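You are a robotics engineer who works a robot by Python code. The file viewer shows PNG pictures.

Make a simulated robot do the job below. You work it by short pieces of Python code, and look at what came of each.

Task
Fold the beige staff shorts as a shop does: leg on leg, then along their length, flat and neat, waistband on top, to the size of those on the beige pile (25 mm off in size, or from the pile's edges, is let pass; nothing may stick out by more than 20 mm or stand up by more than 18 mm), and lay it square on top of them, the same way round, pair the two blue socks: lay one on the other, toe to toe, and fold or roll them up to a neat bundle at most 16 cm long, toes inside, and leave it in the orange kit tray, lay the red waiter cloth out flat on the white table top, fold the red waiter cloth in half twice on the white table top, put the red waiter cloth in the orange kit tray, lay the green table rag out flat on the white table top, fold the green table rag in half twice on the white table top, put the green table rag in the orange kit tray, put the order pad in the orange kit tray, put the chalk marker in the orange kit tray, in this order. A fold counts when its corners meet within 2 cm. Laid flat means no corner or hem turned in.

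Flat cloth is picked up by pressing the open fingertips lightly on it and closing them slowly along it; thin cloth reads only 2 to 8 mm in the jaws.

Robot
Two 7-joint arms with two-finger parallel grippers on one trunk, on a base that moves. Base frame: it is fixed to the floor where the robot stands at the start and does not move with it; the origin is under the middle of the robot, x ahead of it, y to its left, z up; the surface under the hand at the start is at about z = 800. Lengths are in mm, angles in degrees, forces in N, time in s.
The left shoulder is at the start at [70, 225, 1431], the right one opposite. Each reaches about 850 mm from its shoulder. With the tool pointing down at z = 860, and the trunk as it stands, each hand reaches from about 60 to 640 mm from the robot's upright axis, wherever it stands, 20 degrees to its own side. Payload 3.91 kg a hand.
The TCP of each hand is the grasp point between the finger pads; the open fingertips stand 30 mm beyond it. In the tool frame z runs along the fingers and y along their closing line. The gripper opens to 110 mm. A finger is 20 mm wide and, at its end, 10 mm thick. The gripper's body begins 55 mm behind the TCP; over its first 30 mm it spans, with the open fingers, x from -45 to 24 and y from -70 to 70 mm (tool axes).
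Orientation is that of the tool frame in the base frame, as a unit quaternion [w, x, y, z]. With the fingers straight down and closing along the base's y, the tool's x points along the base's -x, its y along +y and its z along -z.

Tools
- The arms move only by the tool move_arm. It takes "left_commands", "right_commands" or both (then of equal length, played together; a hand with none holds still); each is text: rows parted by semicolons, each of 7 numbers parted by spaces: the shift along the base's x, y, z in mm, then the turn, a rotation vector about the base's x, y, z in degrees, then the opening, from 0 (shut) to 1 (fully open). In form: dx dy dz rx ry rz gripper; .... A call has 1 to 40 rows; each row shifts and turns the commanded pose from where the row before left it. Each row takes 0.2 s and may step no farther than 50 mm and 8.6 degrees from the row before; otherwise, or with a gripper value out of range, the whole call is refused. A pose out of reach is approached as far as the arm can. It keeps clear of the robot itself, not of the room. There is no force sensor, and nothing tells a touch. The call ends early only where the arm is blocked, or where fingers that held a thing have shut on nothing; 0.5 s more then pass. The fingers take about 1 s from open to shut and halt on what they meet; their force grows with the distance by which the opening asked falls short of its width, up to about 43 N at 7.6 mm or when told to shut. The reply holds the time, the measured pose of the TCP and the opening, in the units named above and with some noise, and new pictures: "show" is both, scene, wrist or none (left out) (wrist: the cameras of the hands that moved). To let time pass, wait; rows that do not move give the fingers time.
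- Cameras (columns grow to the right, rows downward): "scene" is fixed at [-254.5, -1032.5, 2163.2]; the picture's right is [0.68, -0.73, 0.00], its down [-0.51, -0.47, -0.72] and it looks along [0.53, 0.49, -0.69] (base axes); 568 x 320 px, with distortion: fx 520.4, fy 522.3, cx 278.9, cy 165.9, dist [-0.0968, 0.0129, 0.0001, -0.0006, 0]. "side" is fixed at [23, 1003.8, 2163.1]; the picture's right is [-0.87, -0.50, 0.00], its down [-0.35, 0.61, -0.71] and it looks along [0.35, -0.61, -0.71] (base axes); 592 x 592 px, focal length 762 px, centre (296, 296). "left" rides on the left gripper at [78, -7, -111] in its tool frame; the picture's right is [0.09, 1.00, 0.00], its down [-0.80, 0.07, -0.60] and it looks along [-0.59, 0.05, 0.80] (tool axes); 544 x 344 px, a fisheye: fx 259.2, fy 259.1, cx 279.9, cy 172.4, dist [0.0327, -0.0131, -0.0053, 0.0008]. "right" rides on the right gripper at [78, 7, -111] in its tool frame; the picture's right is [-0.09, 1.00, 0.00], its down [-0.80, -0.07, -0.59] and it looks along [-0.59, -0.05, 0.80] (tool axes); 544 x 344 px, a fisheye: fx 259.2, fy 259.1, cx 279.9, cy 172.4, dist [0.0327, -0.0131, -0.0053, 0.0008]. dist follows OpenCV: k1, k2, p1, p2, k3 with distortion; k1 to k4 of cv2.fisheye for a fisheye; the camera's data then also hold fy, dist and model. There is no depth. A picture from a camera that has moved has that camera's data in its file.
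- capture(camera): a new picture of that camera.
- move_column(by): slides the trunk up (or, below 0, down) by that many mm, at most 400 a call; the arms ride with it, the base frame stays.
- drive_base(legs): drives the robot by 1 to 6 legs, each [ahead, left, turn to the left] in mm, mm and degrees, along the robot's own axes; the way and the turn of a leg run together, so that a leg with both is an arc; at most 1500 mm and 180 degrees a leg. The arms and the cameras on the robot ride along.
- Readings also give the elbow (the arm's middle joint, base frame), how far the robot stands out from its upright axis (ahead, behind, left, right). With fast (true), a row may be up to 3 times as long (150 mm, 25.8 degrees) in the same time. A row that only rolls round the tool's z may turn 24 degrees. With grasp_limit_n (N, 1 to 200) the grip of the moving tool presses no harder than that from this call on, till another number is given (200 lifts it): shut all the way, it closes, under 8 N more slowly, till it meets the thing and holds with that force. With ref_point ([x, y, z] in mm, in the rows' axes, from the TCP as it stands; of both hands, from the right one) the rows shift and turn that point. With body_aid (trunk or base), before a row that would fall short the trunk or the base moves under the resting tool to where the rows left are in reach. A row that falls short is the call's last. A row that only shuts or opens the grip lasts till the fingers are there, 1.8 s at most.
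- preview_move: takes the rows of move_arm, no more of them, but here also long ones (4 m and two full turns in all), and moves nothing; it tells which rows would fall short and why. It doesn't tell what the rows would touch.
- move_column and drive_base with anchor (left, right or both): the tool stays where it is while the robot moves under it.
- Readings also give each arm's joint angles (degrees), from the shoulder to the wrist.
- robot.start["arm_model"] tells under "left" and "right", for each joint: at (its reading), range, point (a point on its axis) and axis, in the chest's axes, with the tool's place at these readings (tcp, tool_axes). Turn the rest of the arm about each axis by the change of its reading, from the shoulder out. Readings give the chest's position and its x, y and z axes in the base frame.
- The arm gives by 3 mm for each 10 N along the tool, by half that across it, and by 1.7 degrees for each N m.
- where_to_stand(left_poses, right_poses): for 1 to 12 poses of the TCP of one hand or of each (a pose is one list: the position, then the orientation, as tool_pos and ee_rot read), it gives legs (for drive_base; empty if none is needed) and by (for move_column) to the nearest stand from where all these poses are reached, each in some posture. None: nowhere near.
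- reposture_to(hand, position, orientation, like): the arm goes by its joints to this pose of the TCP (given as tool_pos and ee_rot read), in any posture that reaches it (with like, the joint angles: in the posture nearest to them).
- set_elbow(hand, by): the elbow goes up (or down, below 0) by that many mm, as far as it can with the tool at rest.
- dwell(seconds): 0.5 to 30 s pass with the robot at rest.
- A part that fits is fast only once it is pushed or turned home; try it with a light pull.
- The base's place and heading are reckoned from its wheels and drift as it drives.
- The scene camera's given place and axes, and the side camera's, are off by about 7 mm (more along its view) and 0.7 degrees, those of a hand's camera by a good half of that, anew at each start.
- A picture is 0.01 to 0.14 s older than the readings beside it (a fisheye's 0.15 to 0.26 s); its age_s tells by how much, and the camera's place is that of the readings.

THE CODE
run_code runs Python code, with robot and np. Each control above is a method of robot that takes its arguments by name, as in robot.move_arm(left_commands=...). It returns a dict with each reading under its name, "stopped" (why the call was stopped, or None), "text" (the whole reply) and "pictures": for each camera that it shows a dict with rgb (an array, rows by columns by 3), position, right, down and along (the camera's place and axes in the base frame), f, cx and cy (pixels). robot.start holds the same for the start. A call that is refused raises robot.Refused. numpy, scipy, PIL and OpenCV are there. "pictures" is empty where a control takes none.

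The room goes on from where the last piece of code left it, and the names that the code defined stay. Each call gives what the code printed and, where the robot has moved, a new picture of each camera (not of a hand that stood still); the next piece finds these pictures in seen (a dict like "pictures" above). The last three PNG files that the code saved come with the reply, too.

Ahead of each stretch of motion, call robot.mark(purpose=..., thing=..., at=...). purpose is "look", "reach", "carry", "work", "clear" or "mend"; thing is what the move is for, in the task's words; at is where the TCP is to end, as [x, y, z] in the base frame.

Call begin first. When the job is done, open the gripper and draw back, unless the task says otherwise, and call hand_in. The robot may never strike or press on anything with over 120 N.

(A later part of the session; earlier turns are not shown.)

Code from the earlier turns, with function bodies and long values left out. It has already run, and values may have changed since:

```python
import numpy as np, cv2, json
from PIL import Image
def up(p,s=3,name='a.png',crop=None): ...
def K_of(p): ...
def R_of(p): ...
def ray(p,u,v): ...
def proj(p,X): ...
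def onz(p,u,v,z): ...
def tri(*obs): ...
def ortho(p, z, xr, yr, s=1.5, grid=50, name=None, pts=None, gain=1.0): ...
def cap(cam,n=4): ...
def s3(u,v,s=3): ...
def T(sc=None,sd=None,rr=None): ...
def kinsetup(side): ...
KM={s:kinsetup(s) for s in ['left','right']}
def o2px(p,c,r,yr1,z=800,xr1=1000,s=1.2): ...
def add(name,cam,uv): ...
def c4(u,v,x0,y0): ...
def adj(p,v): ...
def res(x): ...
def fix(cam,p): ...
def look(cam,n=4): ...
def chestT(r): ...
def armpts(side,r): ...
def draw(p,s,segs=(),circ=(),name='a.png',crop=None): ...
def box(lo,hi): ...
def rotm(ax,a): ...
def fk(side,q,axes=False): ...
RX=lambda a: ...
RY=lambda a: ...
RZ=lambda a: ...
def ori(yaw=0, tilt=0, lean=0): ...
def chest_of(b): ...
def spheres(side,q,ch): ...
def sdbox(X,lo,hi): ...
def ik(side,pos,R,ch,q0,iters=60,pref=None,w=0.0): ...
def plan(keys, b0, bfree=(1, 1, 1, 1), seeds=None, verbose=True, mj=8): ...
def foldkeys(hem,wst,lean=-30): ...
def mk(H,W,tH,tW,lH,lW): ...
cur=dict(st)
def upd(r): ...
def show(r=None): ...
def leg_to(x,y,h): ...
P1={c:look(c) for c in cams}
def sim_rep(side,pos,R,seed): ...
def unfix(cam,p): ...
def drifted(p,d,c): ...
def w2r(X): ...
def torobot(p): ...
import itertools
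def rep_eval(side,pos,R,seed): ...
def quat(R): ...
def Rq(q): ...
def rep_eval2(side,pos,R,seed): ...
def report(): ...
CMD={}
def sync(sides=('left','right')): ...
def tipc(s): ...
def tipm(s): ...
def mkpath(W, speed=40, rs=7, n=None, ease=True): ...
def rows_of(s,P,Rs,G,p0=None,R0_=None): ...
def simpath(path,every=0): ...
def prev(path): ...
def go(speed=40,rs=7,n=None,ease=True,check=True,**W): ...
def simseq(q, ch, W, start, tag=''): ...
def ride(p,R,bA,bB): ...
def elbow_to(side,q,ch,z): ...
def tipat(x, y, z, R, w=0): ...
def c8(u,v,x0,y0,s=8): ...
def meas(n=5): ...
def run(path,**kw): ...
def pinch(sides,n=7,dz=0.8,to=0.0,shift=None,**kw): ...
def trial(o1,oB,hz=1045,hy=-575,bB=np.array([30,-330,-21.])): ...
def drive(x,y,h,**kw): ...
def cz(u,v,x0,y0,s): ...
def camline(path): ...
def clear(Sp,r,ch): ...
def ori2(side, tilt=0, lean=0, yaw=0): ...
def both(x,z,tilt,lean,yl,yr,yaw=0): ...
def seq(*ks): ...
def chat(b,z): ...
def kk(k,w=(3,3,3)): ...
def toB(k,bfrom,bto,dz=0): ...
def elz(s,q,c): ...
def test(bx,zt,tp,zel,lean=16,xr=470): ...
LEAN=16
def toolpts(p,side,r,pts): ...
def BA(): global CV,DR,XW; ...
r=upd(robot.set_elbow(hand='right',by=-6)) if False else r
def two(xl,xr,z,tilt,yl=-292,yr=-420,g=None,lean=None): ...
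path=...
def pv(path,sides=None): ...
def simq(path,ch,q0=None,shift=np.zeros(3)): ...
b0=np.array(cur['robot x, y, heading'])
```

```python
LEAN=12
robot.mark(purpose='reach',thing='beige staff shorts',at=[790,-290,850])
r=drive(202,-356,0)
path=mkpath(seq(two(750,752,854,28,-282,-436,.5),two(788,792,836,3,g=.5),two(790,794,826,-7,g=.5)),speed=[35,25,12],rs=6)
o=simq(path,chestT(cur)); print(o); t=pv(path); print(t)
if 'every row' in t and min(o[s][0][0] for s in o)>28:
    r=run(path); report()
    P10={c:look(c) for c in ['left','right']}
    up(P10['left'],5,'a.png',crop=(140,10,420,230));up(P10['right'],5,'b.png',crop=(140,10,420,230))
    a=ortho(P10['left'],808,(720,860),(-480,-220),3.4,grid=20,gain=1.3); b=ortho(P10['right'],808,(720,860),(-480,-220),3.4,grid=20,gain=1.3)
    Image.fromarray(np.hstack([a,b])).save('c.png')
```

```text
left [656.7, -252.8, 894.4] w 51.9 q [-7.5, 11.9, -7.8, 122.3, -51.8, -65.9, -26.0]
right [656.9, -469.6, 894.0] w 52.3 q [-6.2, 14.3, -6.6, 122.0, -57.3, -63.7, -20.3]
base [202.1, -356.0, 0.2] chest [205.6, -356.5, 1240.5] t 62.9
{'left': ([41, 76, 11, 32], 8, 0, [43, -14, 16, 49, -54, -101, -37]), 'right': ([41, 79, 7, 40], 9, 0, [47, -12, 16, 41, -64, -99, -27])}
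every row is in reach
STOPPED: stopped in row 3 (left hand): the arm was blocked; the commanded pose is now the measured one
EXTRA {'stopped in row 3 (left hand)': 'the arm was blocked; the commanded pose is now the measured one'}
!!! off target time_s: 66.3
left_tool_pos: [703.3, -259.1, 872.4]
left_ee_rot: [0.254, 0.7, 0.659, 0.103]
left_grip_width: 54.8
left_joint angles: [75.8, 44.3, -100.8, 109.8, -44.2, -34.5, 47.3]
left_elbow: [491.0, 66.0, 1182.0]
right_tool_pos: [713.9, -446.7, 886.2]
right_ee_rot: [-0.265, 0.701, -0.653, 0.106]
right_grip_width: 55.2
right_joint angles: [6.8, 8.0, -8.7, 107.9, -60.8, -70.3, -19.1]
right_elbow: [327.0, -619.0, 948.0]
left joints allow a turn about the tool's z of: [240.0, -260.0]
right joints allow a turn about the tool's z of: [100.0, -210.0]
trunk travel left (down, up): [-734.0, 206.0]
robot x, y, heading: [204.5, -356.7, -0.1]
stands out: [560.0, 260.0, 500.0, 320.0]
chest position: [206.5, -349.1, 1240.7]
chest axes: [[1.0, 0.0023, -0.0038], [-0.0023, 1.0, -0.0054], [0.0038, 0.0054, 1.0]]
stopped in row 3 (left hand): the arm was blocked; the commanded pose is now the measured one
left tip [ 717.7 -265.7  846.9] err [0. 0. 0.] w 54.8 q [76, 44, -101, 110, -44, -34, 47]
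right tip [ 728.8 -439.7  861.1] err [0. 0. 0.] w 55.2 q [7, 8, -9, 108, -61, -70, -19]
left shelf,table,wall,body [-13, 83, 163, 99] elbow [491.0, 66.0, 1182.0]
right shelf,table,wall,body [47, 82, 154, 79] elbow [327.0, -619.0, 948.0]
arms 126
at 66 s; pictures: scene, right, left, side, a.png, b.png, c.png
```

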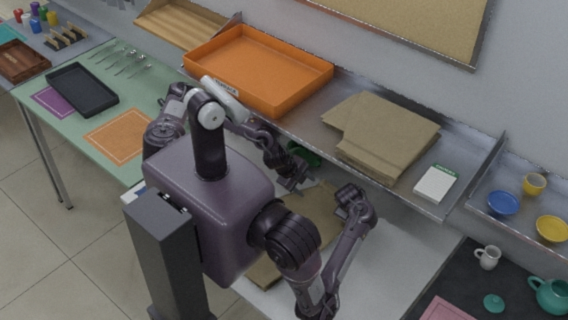

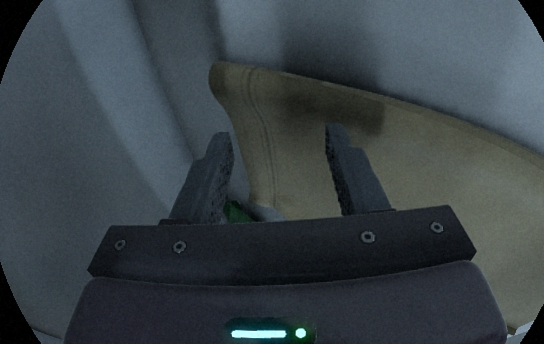

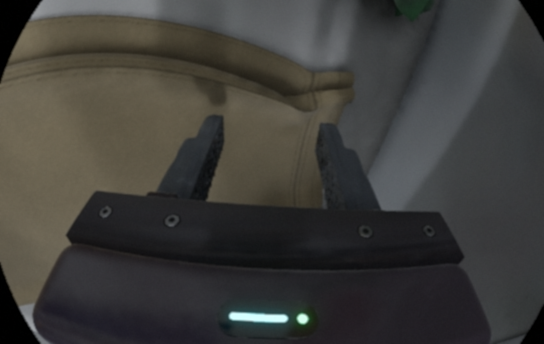

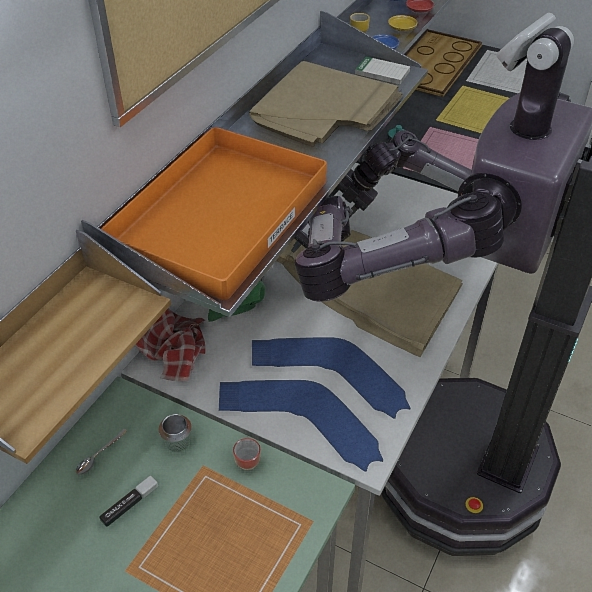

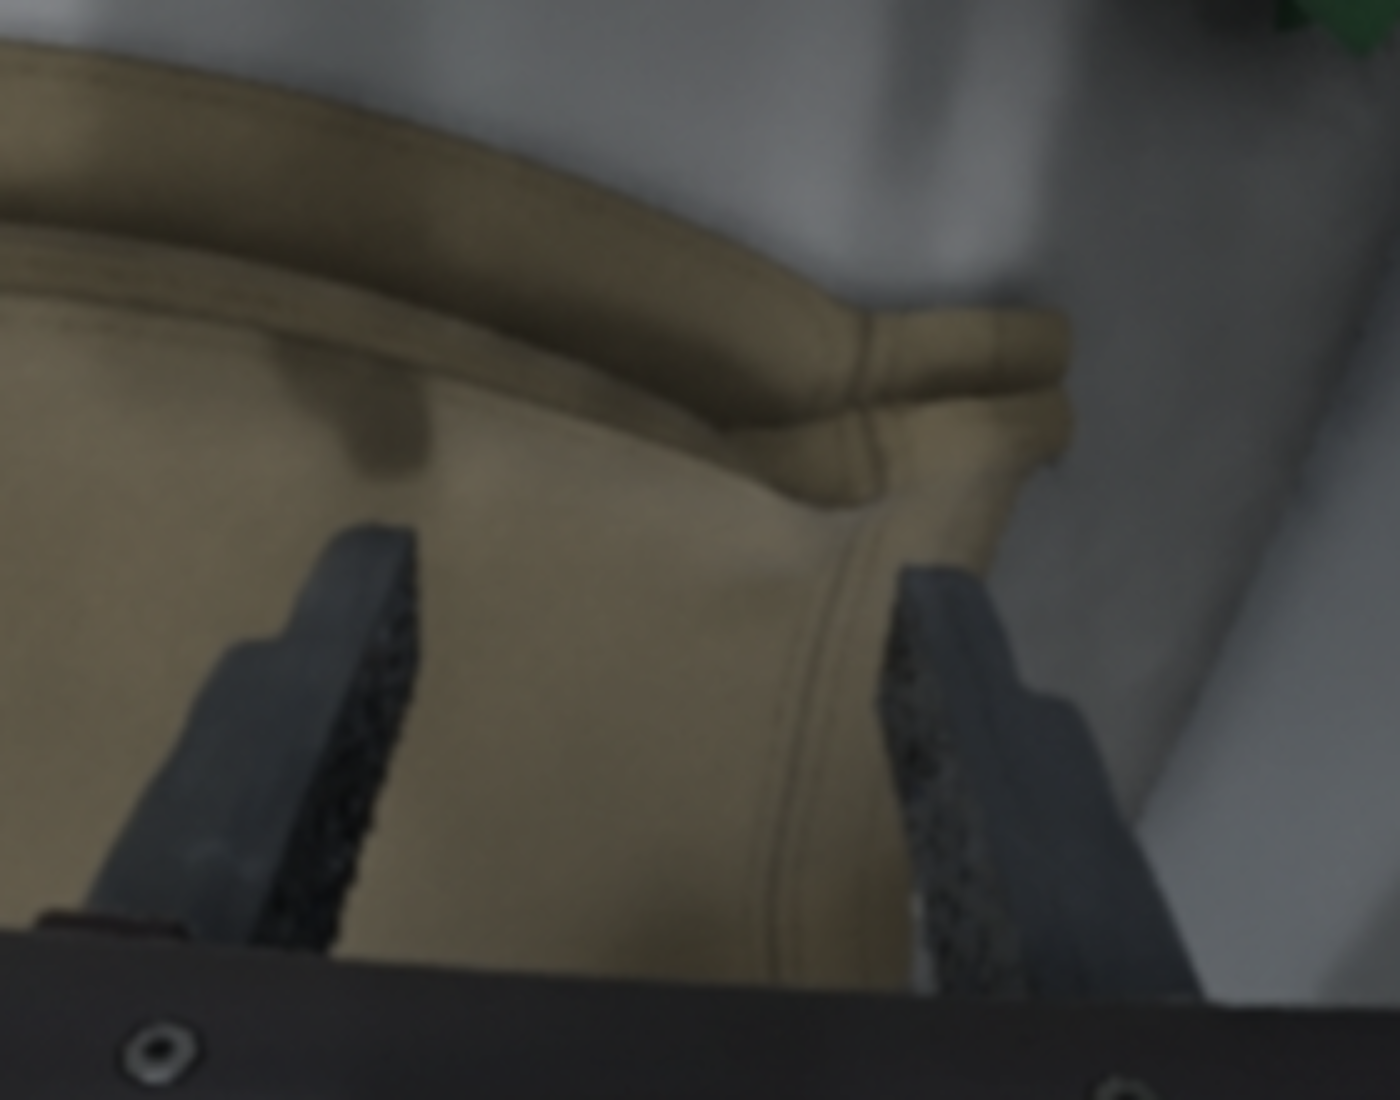

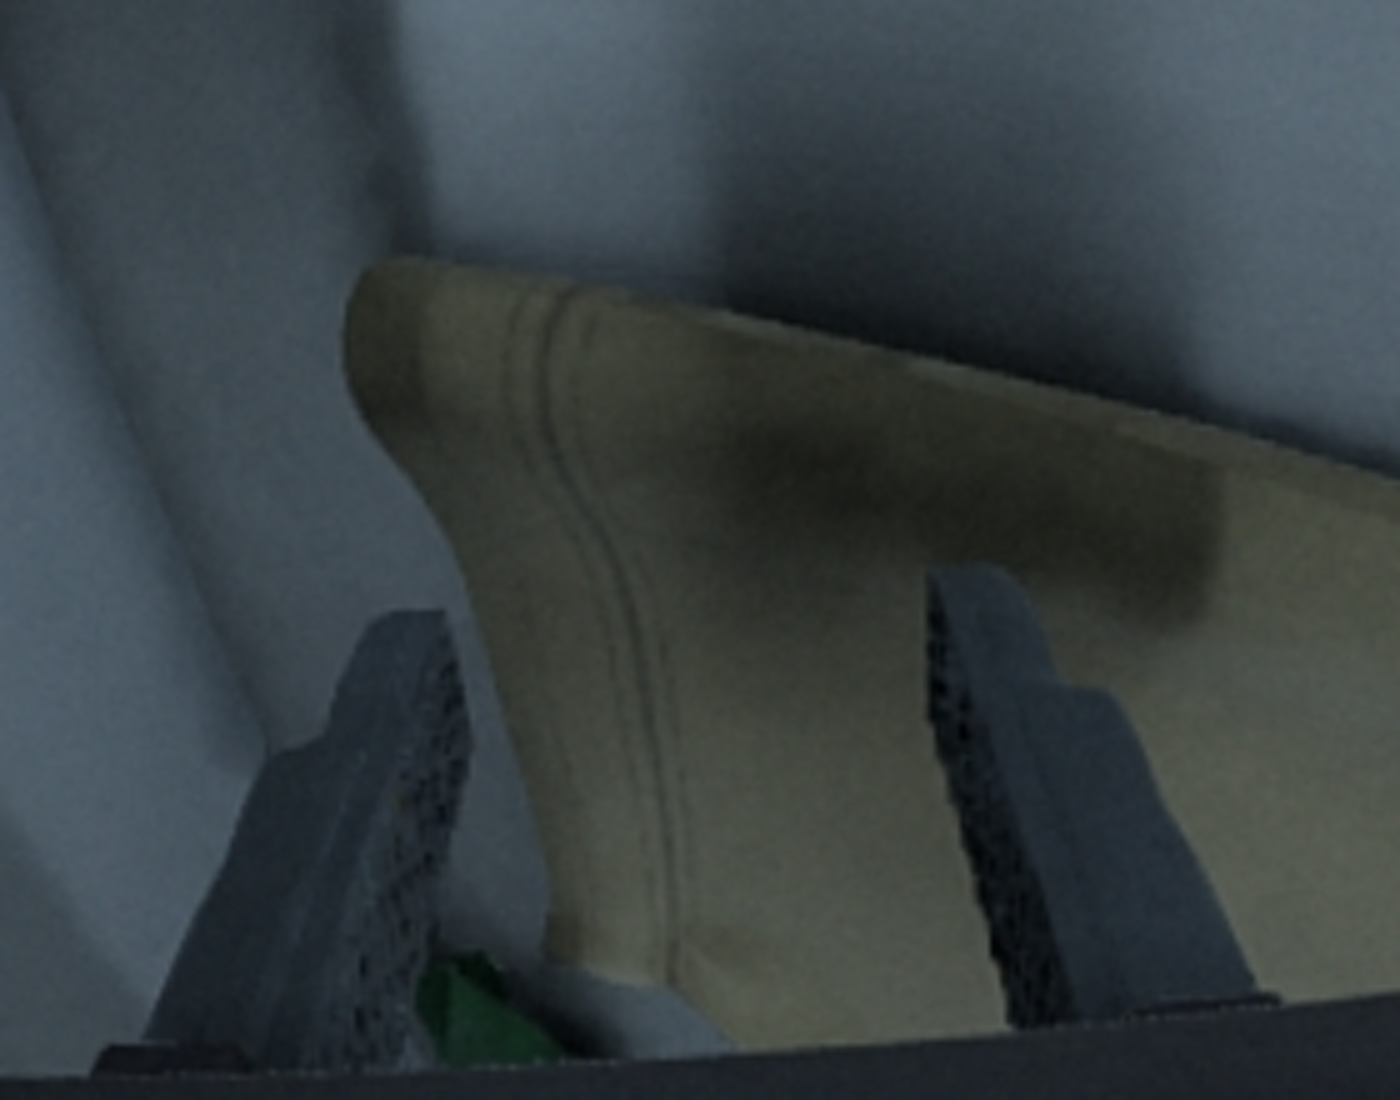

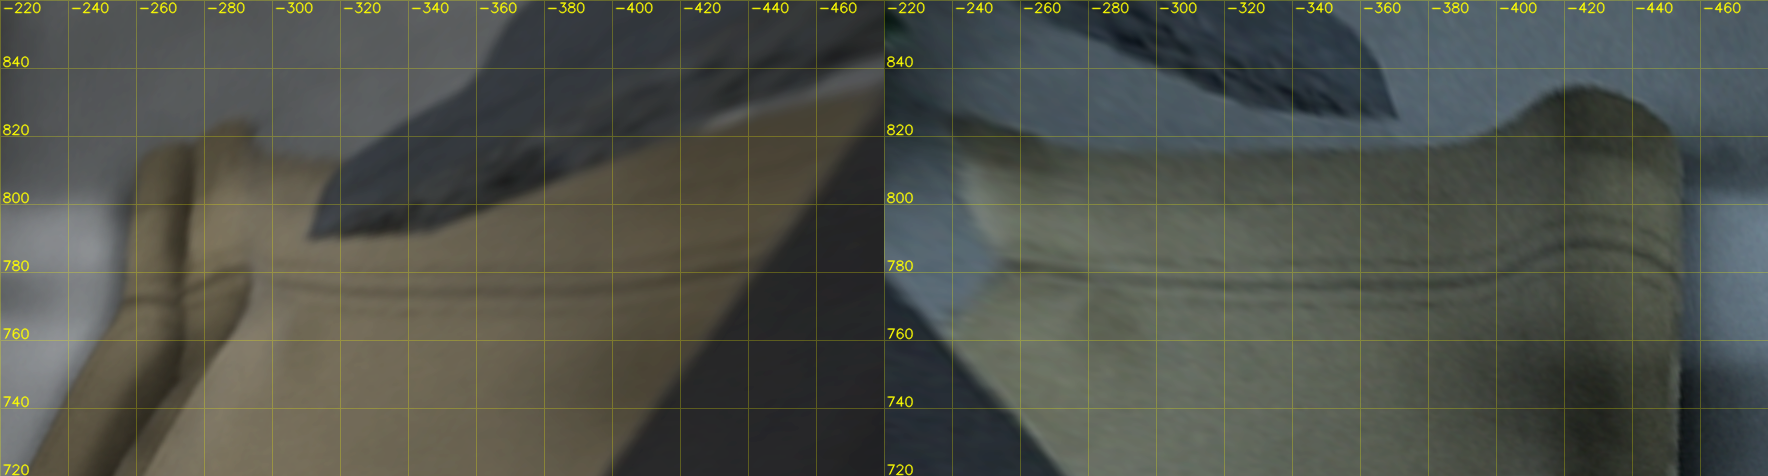

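```python
robot.mark(purpose='mend',thing='beige staff shorts',at=list(CMD['left'][0]))
ch=chestT(cur); print(elbow_to('left',cur['left_joint angles'],ch,960).round(0))
r=upd(robot.set_elbow(hand='left',by=-215)); sync(); show(); report()
S2=look('side'); d=np.abs(S2['rgb'].astype(int)-P1['side']['rgb'].astype(int)).sum(2)
up(np.hstack([S2['rgb'][40:320,80:430],P1['side']['rgb'][40:320,80:430]]),2.4,'a.png')
def family(s,tip,R,ch,seed):
    q,e=ik(s,np.array(tip)-30*R[:,2],R,ch,seed); out=[]
    if e>1: return out
    rng=KM[s][5]; pos=np.array(tip)-30*R[:,2]
    for sg in(1,-1):
        qq=q.copy(); nprev=None
        for k in range(60):
            P,t2,R2,A=fk(s,qq,True); J=np.vstack([np.cross(A,t2-P).T,200*A.T]); nv=np.linalg.svd(J)[2][-1]
            nv=nv*np.sign(nv@nprev) if nprev is not None else nv*sg*np.sign(nv[6]); nprev=nv
            qn=qq+nv*3
            if (qn<rng[:,0]).any() or (qn>rng[:,1]).any(): break
            qq,e=ik(s,pos,R,ch,qn)
            if e>1: break
            out.append(qq.copy())
    return out+[q]
for bx,zt,ln in itertools.product((175,204),(1240,1180),(12,25,35)):
    chX=chat([bx,-356,0],zt); best=[]
    for q in family('left',(790,-292,806),ori2('left',-8,ln),chX,[48,-8,12,38,-50,-90,-40]):
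        Sp,r_,_,_=spheres('left',q,chX); c=[x.min() for x in clear(Sp,r_,chX)]
        if c[0]>30: best.append((q[1],c[0],c[3],q.round(0).tolist()))
    best.sort(); print(bx,zt,ln,[ (round(b[1]),round(b[2]),b[3]) for b in best[-1:]])
```

```text
[ 11.  19. -20. 107. -63. -65.  -4.]
left [705.3, -263.0, 873.5] w 54.8 q [13.0, 20.6, -21.1, 107.2, -63.1, -63.3, -1.2]
right [714.3, -449.0, 884.6] w 55.2 q [7.2, 7.9, -9.3, 107.6, -60.4, -70.7, -19.1]
base [204.4, -357.1, -0.1] chest [205.6, -356.1, 1239.2] t 68.6
left shelf,table,wall,body [43, 85, 161, 99] elbow [353.0, -32.0, 968.0]
right shelf,table,wall,body [49, 79, 154, 79] elbow [329.0, -619.0, 947.0]
arms 124
175 1240 12 [(33, 97, [54.0, -7.0, 7.0, 26.0, -52.0, -86.0, -35.0])]
175 1240 25 [(30, 99, [57.0, -3.0, 14.0, 18.0, -61.0, -77.0, -33.0])]
175 1240 35 [(31, 99, [58.0, 0.0, 21.0, 11.0, -61.0, -72.0, -39.0])]
175 1180 12 [(30, 99, [66.0, -5.0, 5.0, 15.0, -75.0, -84.0, -11.0])]
175 1180 25 [(31, 99, [65.0, -0.0, 8.0, 13.0, -80.0, -73.0, -12.0])]
175 1180 35 [(33, 99, [65.0, 3.0, 12.0, 9.0, -80.0, -66.0, -17.0])]
204 1240 12 [(30, 98, [53.0, -5.0, 4.0, 28.0, -75.0, -84.0, -12.0])]
204 1240 25 [(31, 99, [53.0, -1.0, 8.0, 25.0, -80.0, -73.0, -13.0])]
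204 1240 35 [(32, 99, [53.0, 1.0, 14.0, 21.0, -80.0, -67.0, -19.0])]
204 1180 12 [(76, 73, [47.0, -11.0, -19.0, 49.0, 66.0, -113.0, -133.0])]
204 1180 25 [(89, 68, [45.0, -13.0, -5.0, 51.0, 67.0, -113.0, -141.0])]
204 1180 35 [(89, 70, [52.0, -19.0, 60.0, 44.0, -78.0, -115.0, -31.0])]
at 69 s; pictures: scene, left, side, a.png
```

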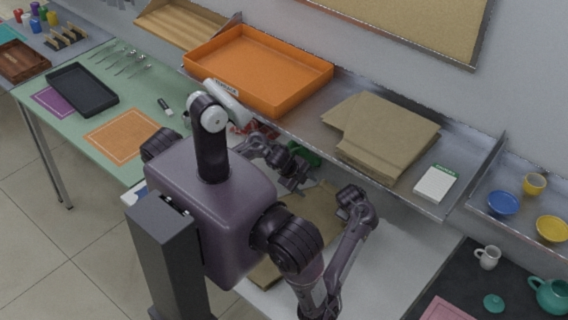

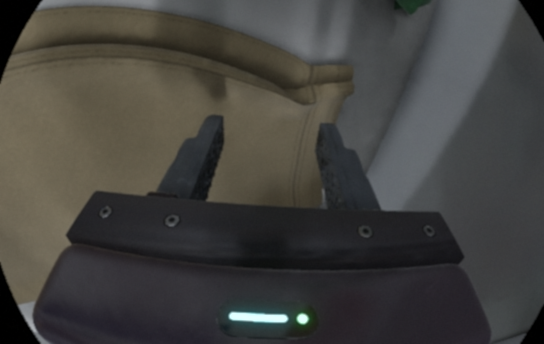

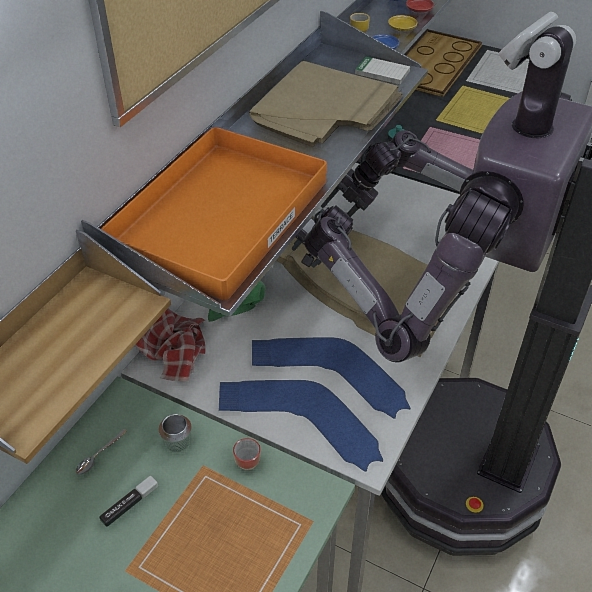

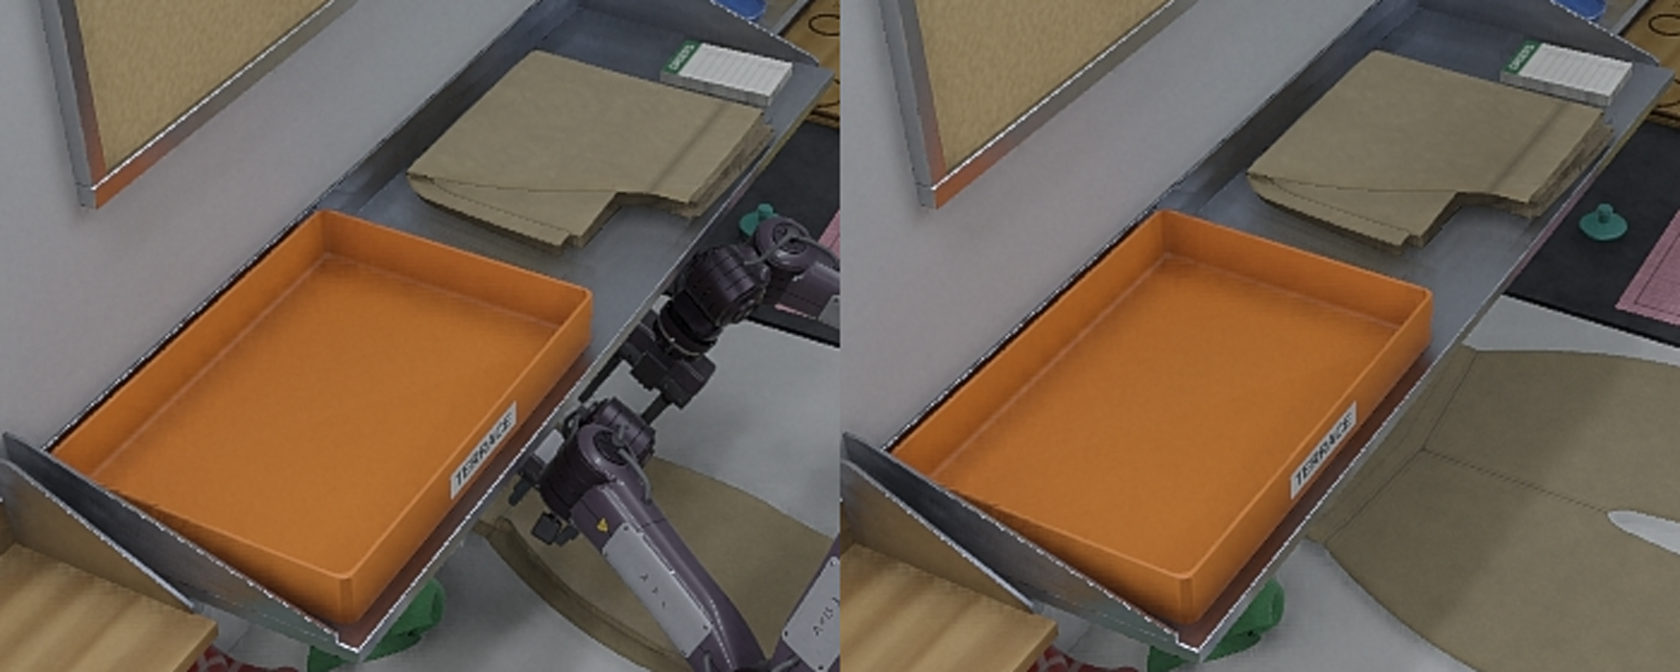

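```python
ch=chestT(cur)
def trace(path,s,ch,q=None):
    q=np.array(cur[s+'_joint angles']) if q is None else q
    for P,R in zip(*path[s][:2]):
        q,e=ik(s,P,R,ch,q); Sp,r_,_,_=spheres(s,q,ch); print('  ',(P+30*R[:,2]).round(0),q.round(0),[int(c.min()) for c in clear(Sp,r_,ch)])
res=[]
for ln,(x1,t1),lm in itertools.product((8,14,20,26),((770,28),(810,28),(840,26)),(0,6,14)):
    p_=mkpath(seq(two(x1,x1+2,848,t1,-282,-434,.5,lm),two((x1+790)/2,(x1+794)/2,832,8,g=.5,lean=(ln+lm)/2),two(790,794,806,-8,g=.5,lean=ln)),speed=[35,25,12],rs=6)
    o=simq(p_,ch); res.append((ln,x1,lm,o))
for s in('left','right'):
    rr=sorted(res,key=lambda r:-min(r[3][s][0][0]*1.5,r[3][s][0][3],r[3][s][1]*5))
    for r_ in rr[:6]: print(s,r_[:3],r_[3][s])
```

```text
left (8, 810, 0) ([35, 72, 9, 71], 9, 0, [52, -8, 5, 31, -67, -91, -19])
left (8, 840, 0) ([30, 72, 9, 84], 10, 0, [53, -7, 3, 28, -70, -88, -15])
left (8, 770, 0) ([38, 71, 9, 53], 7, 0, [50, -9, 7, 34, -65, -93, -22])
left (14, 840, 0) ([30, 70, 9, 85], 7, 0, [54, -5, 6, 27, -74, -83, -14])
left (14, 810, 0) ([35, 70, 9, 72], 6, 0, [52, -7, 9, 30, -71, -87, -18])
left (8, 840, 6) ([17, 71, 9, 90], 5, 0, [56, -5, -3, 24, -73, -82, -11])
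right (8, 840, 14) ([47, 71, 5, 70], 14, 0, [49, -9, 7, 35, -61, -93, -25])
right (14, 840, 14) ([49, 70, 5, 70], 13, 0, [49, -8, 13, 34, -66, -91, -25])
right (26, 840, 6) ([47, 64, 6, 65], 13, 0, [48, -8, 27, 35, -66, -91, -32])
right (8, 840, 0) ([43, 71, 5, 65], 12, 0, [46, -11, 9, 41, -52, -96, -35])
right (8, 840, 6) ([44, 72, 5, 66], 12, 0, [47, -10, 8, 39, -55, -96, -31])
right (14, 840, 6) ([45, 70, 5, 65], 12, 0, [47, -10, 15, 39, -59, -94, -32])
at 69 s; pictures: none, as the robot has not moved
```

```python
def safe(path,shelf=25,body=45,mj=4,tol=14,step=None,**kw):
    # run only if the least-motion posture has good margins; in pieces of `step` rows, stopping if an elbow leaves the predicted posture
    o=simq(path,chestT(cur))
    bad=[s for s in o if o[s][0][0]<shelf or o[s][0][3]<body or o[s][1]<mj or o[s][2]>2 or o[s][0][1]<0]
    if bad: print(o); raise RuntimeError('margins')
    N=len(next(iter(path.values()))[0]); step=step or 40
    for a in range(0,N,step):
        sub={s:tuple(x[a:a+step] for x in path[s]) for s in path}
        t=pv(sub)
        if 'every row' not in t: raise RuntimeError(t)
        o=simq(sub,chestT(cur)); r=run(sub,**kw)
        if r.get('bad'): raise RuntimeError('off target')
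        dq=max(abs(np.array(o[s][3])-cur[s+'_joint angles']).max() for s in o)
        if dq>tol and a+step<N: report(); raise RuntimeError('posture differs %s'%o)
    return r
robot.mark(purpose='reach',thing='beige staff shorts',at=[794,-288,853])
k1={'left':((818,-282,848),ori2('left',27,2),.5),'right':((830,-434,848),ori2('right',27,10),.5)}
k2={'left':((805,-288,834),ori2('left',8,7),.5),'right':((811,-426,834),ori2('right',8,11),.5)}
path=mkpath(seq(k1,k2,two(790,793,826,-7,g=.5)),speed=[35,25,12],rs=6)
print(simq(path,ch)); r=safe(path,step=4); report()
P10={c:look(c) for c in ['left','right']}
up(P10['left'],5,'a.png',crop=(140,10,420,230));up(P10['right'],5,'b.png',crop=(140,10,420,230))
a=ortho(P10['left'],808,(720,860),(-480,-220),3.4,grid=20,gain=1.3); b=ortho(P10['right'],808,(720,860),(-480,-220),3.4,grid=20,gain=1.3)
Image.fromarray(np.hstack([a,b])).save('c.png')
```

```text
{'left': ([31, 84, 11, 80], 2, 0, [54, -7, 9, 30, -80, -90, -9]), 'right': ([47, 86, 8, 63], 11, 0, [47, -12, 17, 42, -64, -100, -27])}
{'left': ([31, 84, 11, 80], 2, 0, [54, -7, 9, 30, -80, -90, -9]), 'right': ([47, 86, 8, 63], 11, 0, [47, -12, 17, 42, -64, -100, -27])}
Traceback (most recent call last):
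  File "code59", line 21, in <module>
    print(simq(path,ch)); r=safe(path,step=4); report()
                            ~~~~^^^^^^^^^^^^^
  File "code59", line 6, in safe
    if bad: print(o); raise RuntimeError('margins')
                      ^^^^^^^^^^^^^^^^^^^^^^^^^^^^^
RuntimeError: margins
at 69 s; pictures: none, as the robot has not moved
```

```python
best=None
for x1,lm,l2 in itertools.product((775,790,805),(-8,-3,2),(2,7)):
    k1={'left':((x1,-282,848),ori2('left',27,lm),.5),'right':((830,-434,848),ori2('right',27,10),.5)}
    k2={'left':(((x1+790)/2,-288,834),ori2('left',8,l2),.5),'right':((811,-426,834),ori2('right',8,11),.5)}
    p_=mkpath(seq(k1,k2,two(790,793,826,-7,g=.5,lean=10)),speed=[35,25,12],rs=6); o=simq({'left':p_['left']},ch)['left']
    sc=min(o[0][0]*1.5,o[0][3],o[1]*6)
    if best is None or sc>best[0]: best=(sc,x1,lm,l2,o,p_)
print(best[:5]); path=best[5]; LEAN=10
r=safe(path,step=4); report()
P10={c:look(c) for c in ['left','right']}
up(P10['left'],5,'a.png',crop=(140,10,420,230));up(P10['right'],5,'b.png',crop=(140,10,420,230))
a=ortho(P10['left'],808,(720,860),(-480,-220),3.4,grid=20,gain=1.3); b=ortho(P10['right'],808,(720,860),(-480,-220),3.4,grid=20,gain=1.3)
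Image.fromarray(np.hstack([a,b])).save('c.png')
```

```text
(57.0, 790, -8, 2, ([38, 84, 11, 58], 10, 0, [47, -12, 15, 42, -64, -100, -26]))
left tip [ 790.2 -281.5  848.7] err [0.6 0.2 0.8] w 54.8 q [31, 9, -32, 85, -58, -85, -1]
right tip [ 830.2 -433.6  849.4] err [0.5 0.7 0.7] w 55.2 q [27, 7, -16, 82, -52, -69, -24]
left tip [ 790.1 -288.6  834.6] err [ 0.  -0.6  0.5] w 54.8 q [34, -10, -1, 67, -69, -97, -16]
right tip [ 811.2 -424.9  834.8] err [-0.1  1.2  0.6] w 55.2 q [36, -9, 6, 62, -68, -90, -23]
left tip [ 791.4 -291.7  826. ] err [ 1.4  0.5 -0. ] w 54.8 q [45, -14, 17, 46, -65, -103, -26]
right tip [ 794.  -418.9  825.9] err [ 1.1  1.  -0.1] w 55.2 q [46, -13, 17, 45, -64, -102, -27]
left shelf,table,wall,body [51, 95, 13, 68] elbow [493.0, -195.0, 1047.0]
right shelf,table,wall,body [51, 95, 10, 68] elbow [495.0, -517.0, 1048.0]
arms 68
at 73 s; pictures: scene, right, left, side, a.png, b.png, c.png
```

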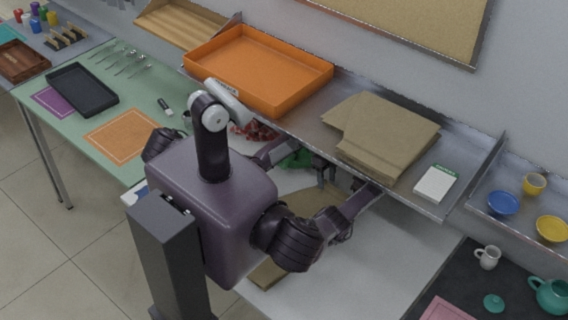

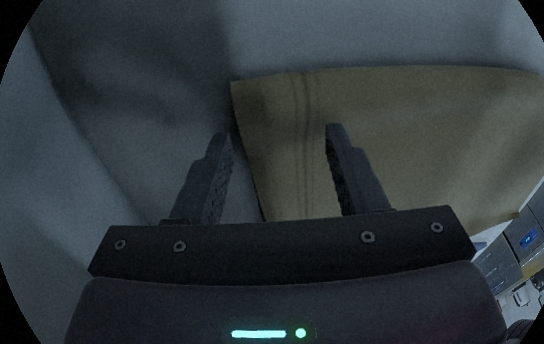

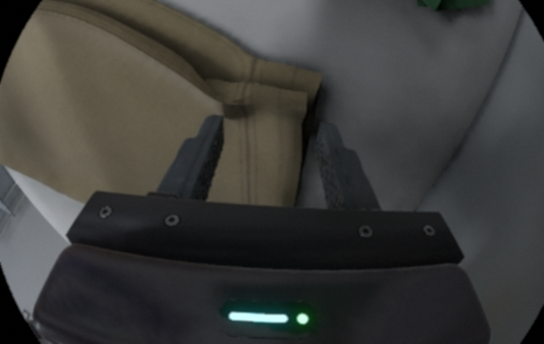

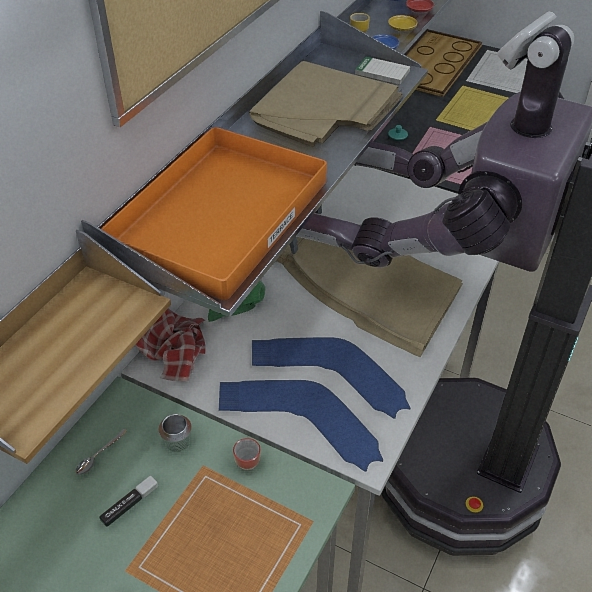

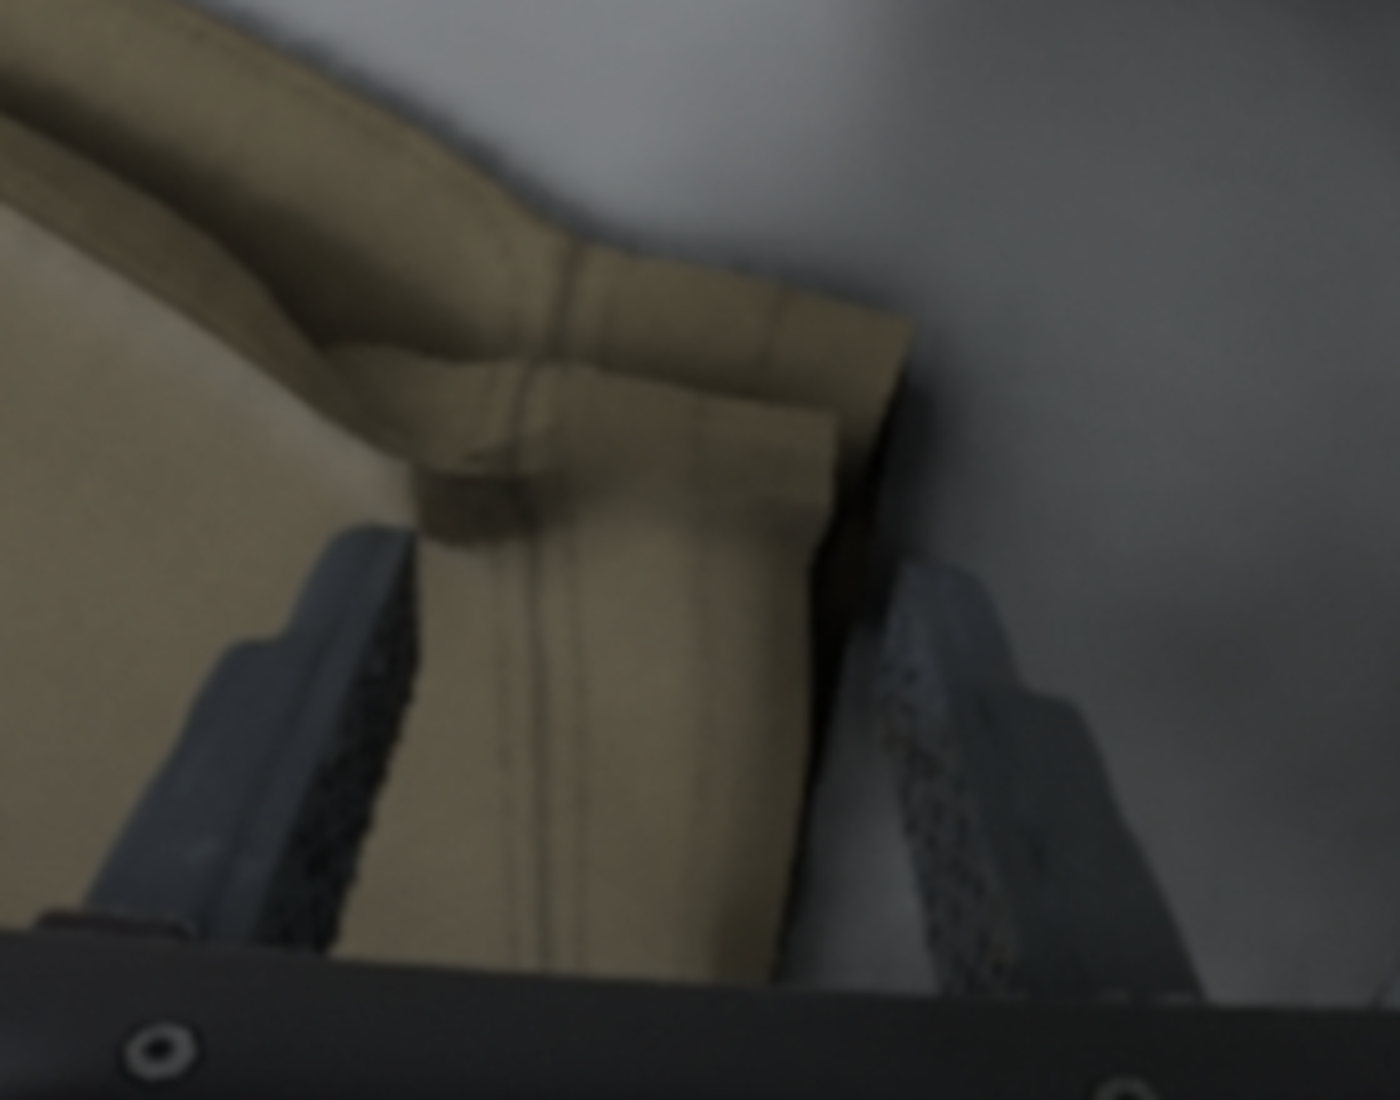

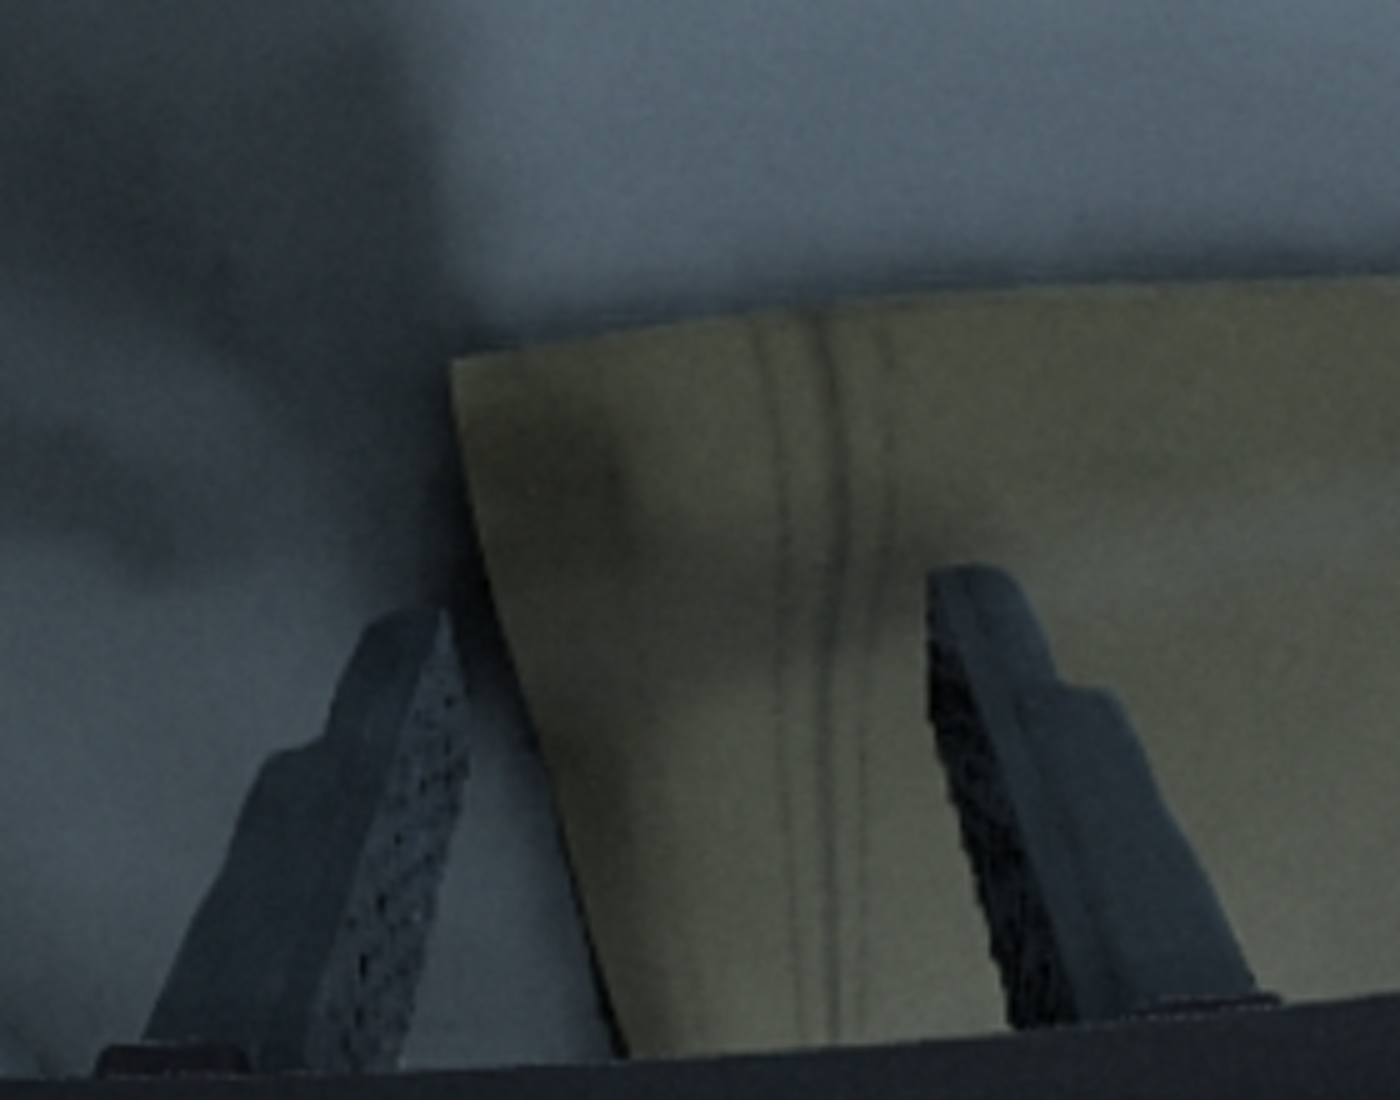

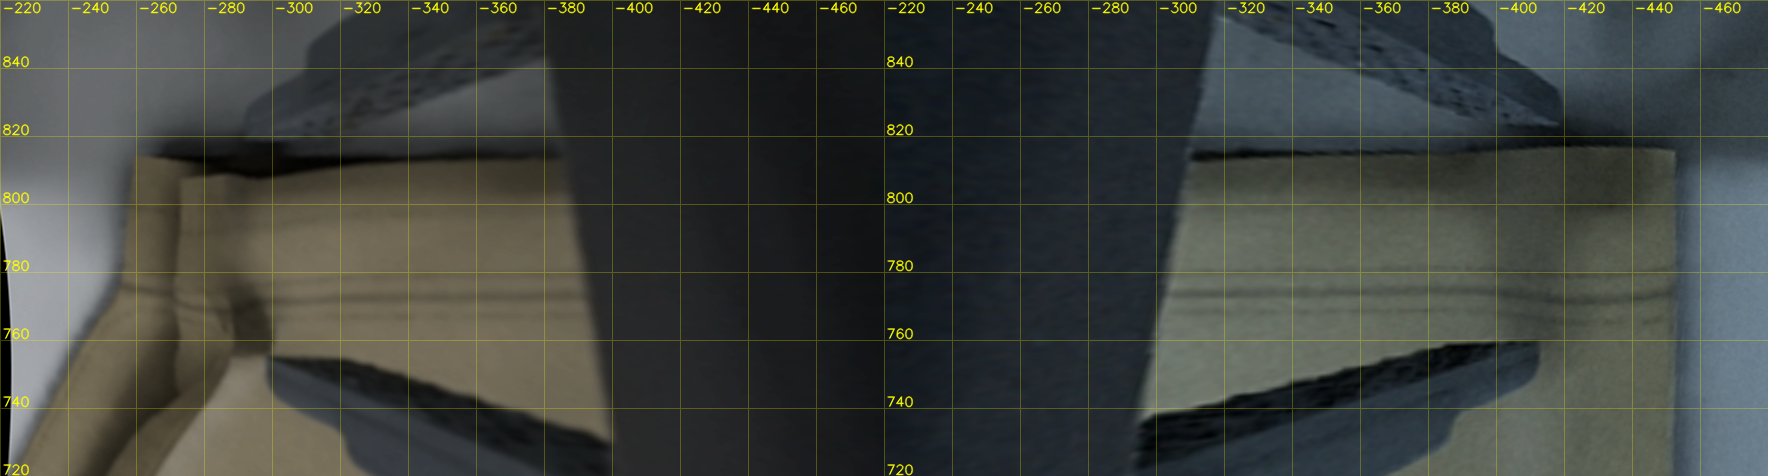

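```python
robot.mark(purpose='reach',thing='beige staff shorts',at=[793,-294,832])
path=mkpath(seq(two(789.5,792,802.5,-7,-298,-421,g=.5)),speed=9)
r=safe(path); report()
P11={c:look(c) for c in ['left','right']}
up(P11['left'],5,'a.png',crop=(140,10,420,230));up(P11['right'],5,'b.png',crop=(140,10,420,230))
```

```text
left tip [ 790.8 -297.   805.7] err [1.1 1.1 3.2] w 54.6 q [45, -11, 11, 42, -62, -96, -26]
right tip [ 793.2 -420.4  805.8] err [1.  0.6 3.3] w 55.0 q [45, -10, 11, 42, -62, -96, -28]
left shelf,table,wall,body [63, 74, 15, 72] elbow [494.0, -184.0, 1045.0]
right shelf,table,wall,body [62, 75, 12, 73] elbow [495.0, -530.0, 1045.0]
arms 64
at 75 s; pictures: scene, right, left, side, a.png, b.png
```

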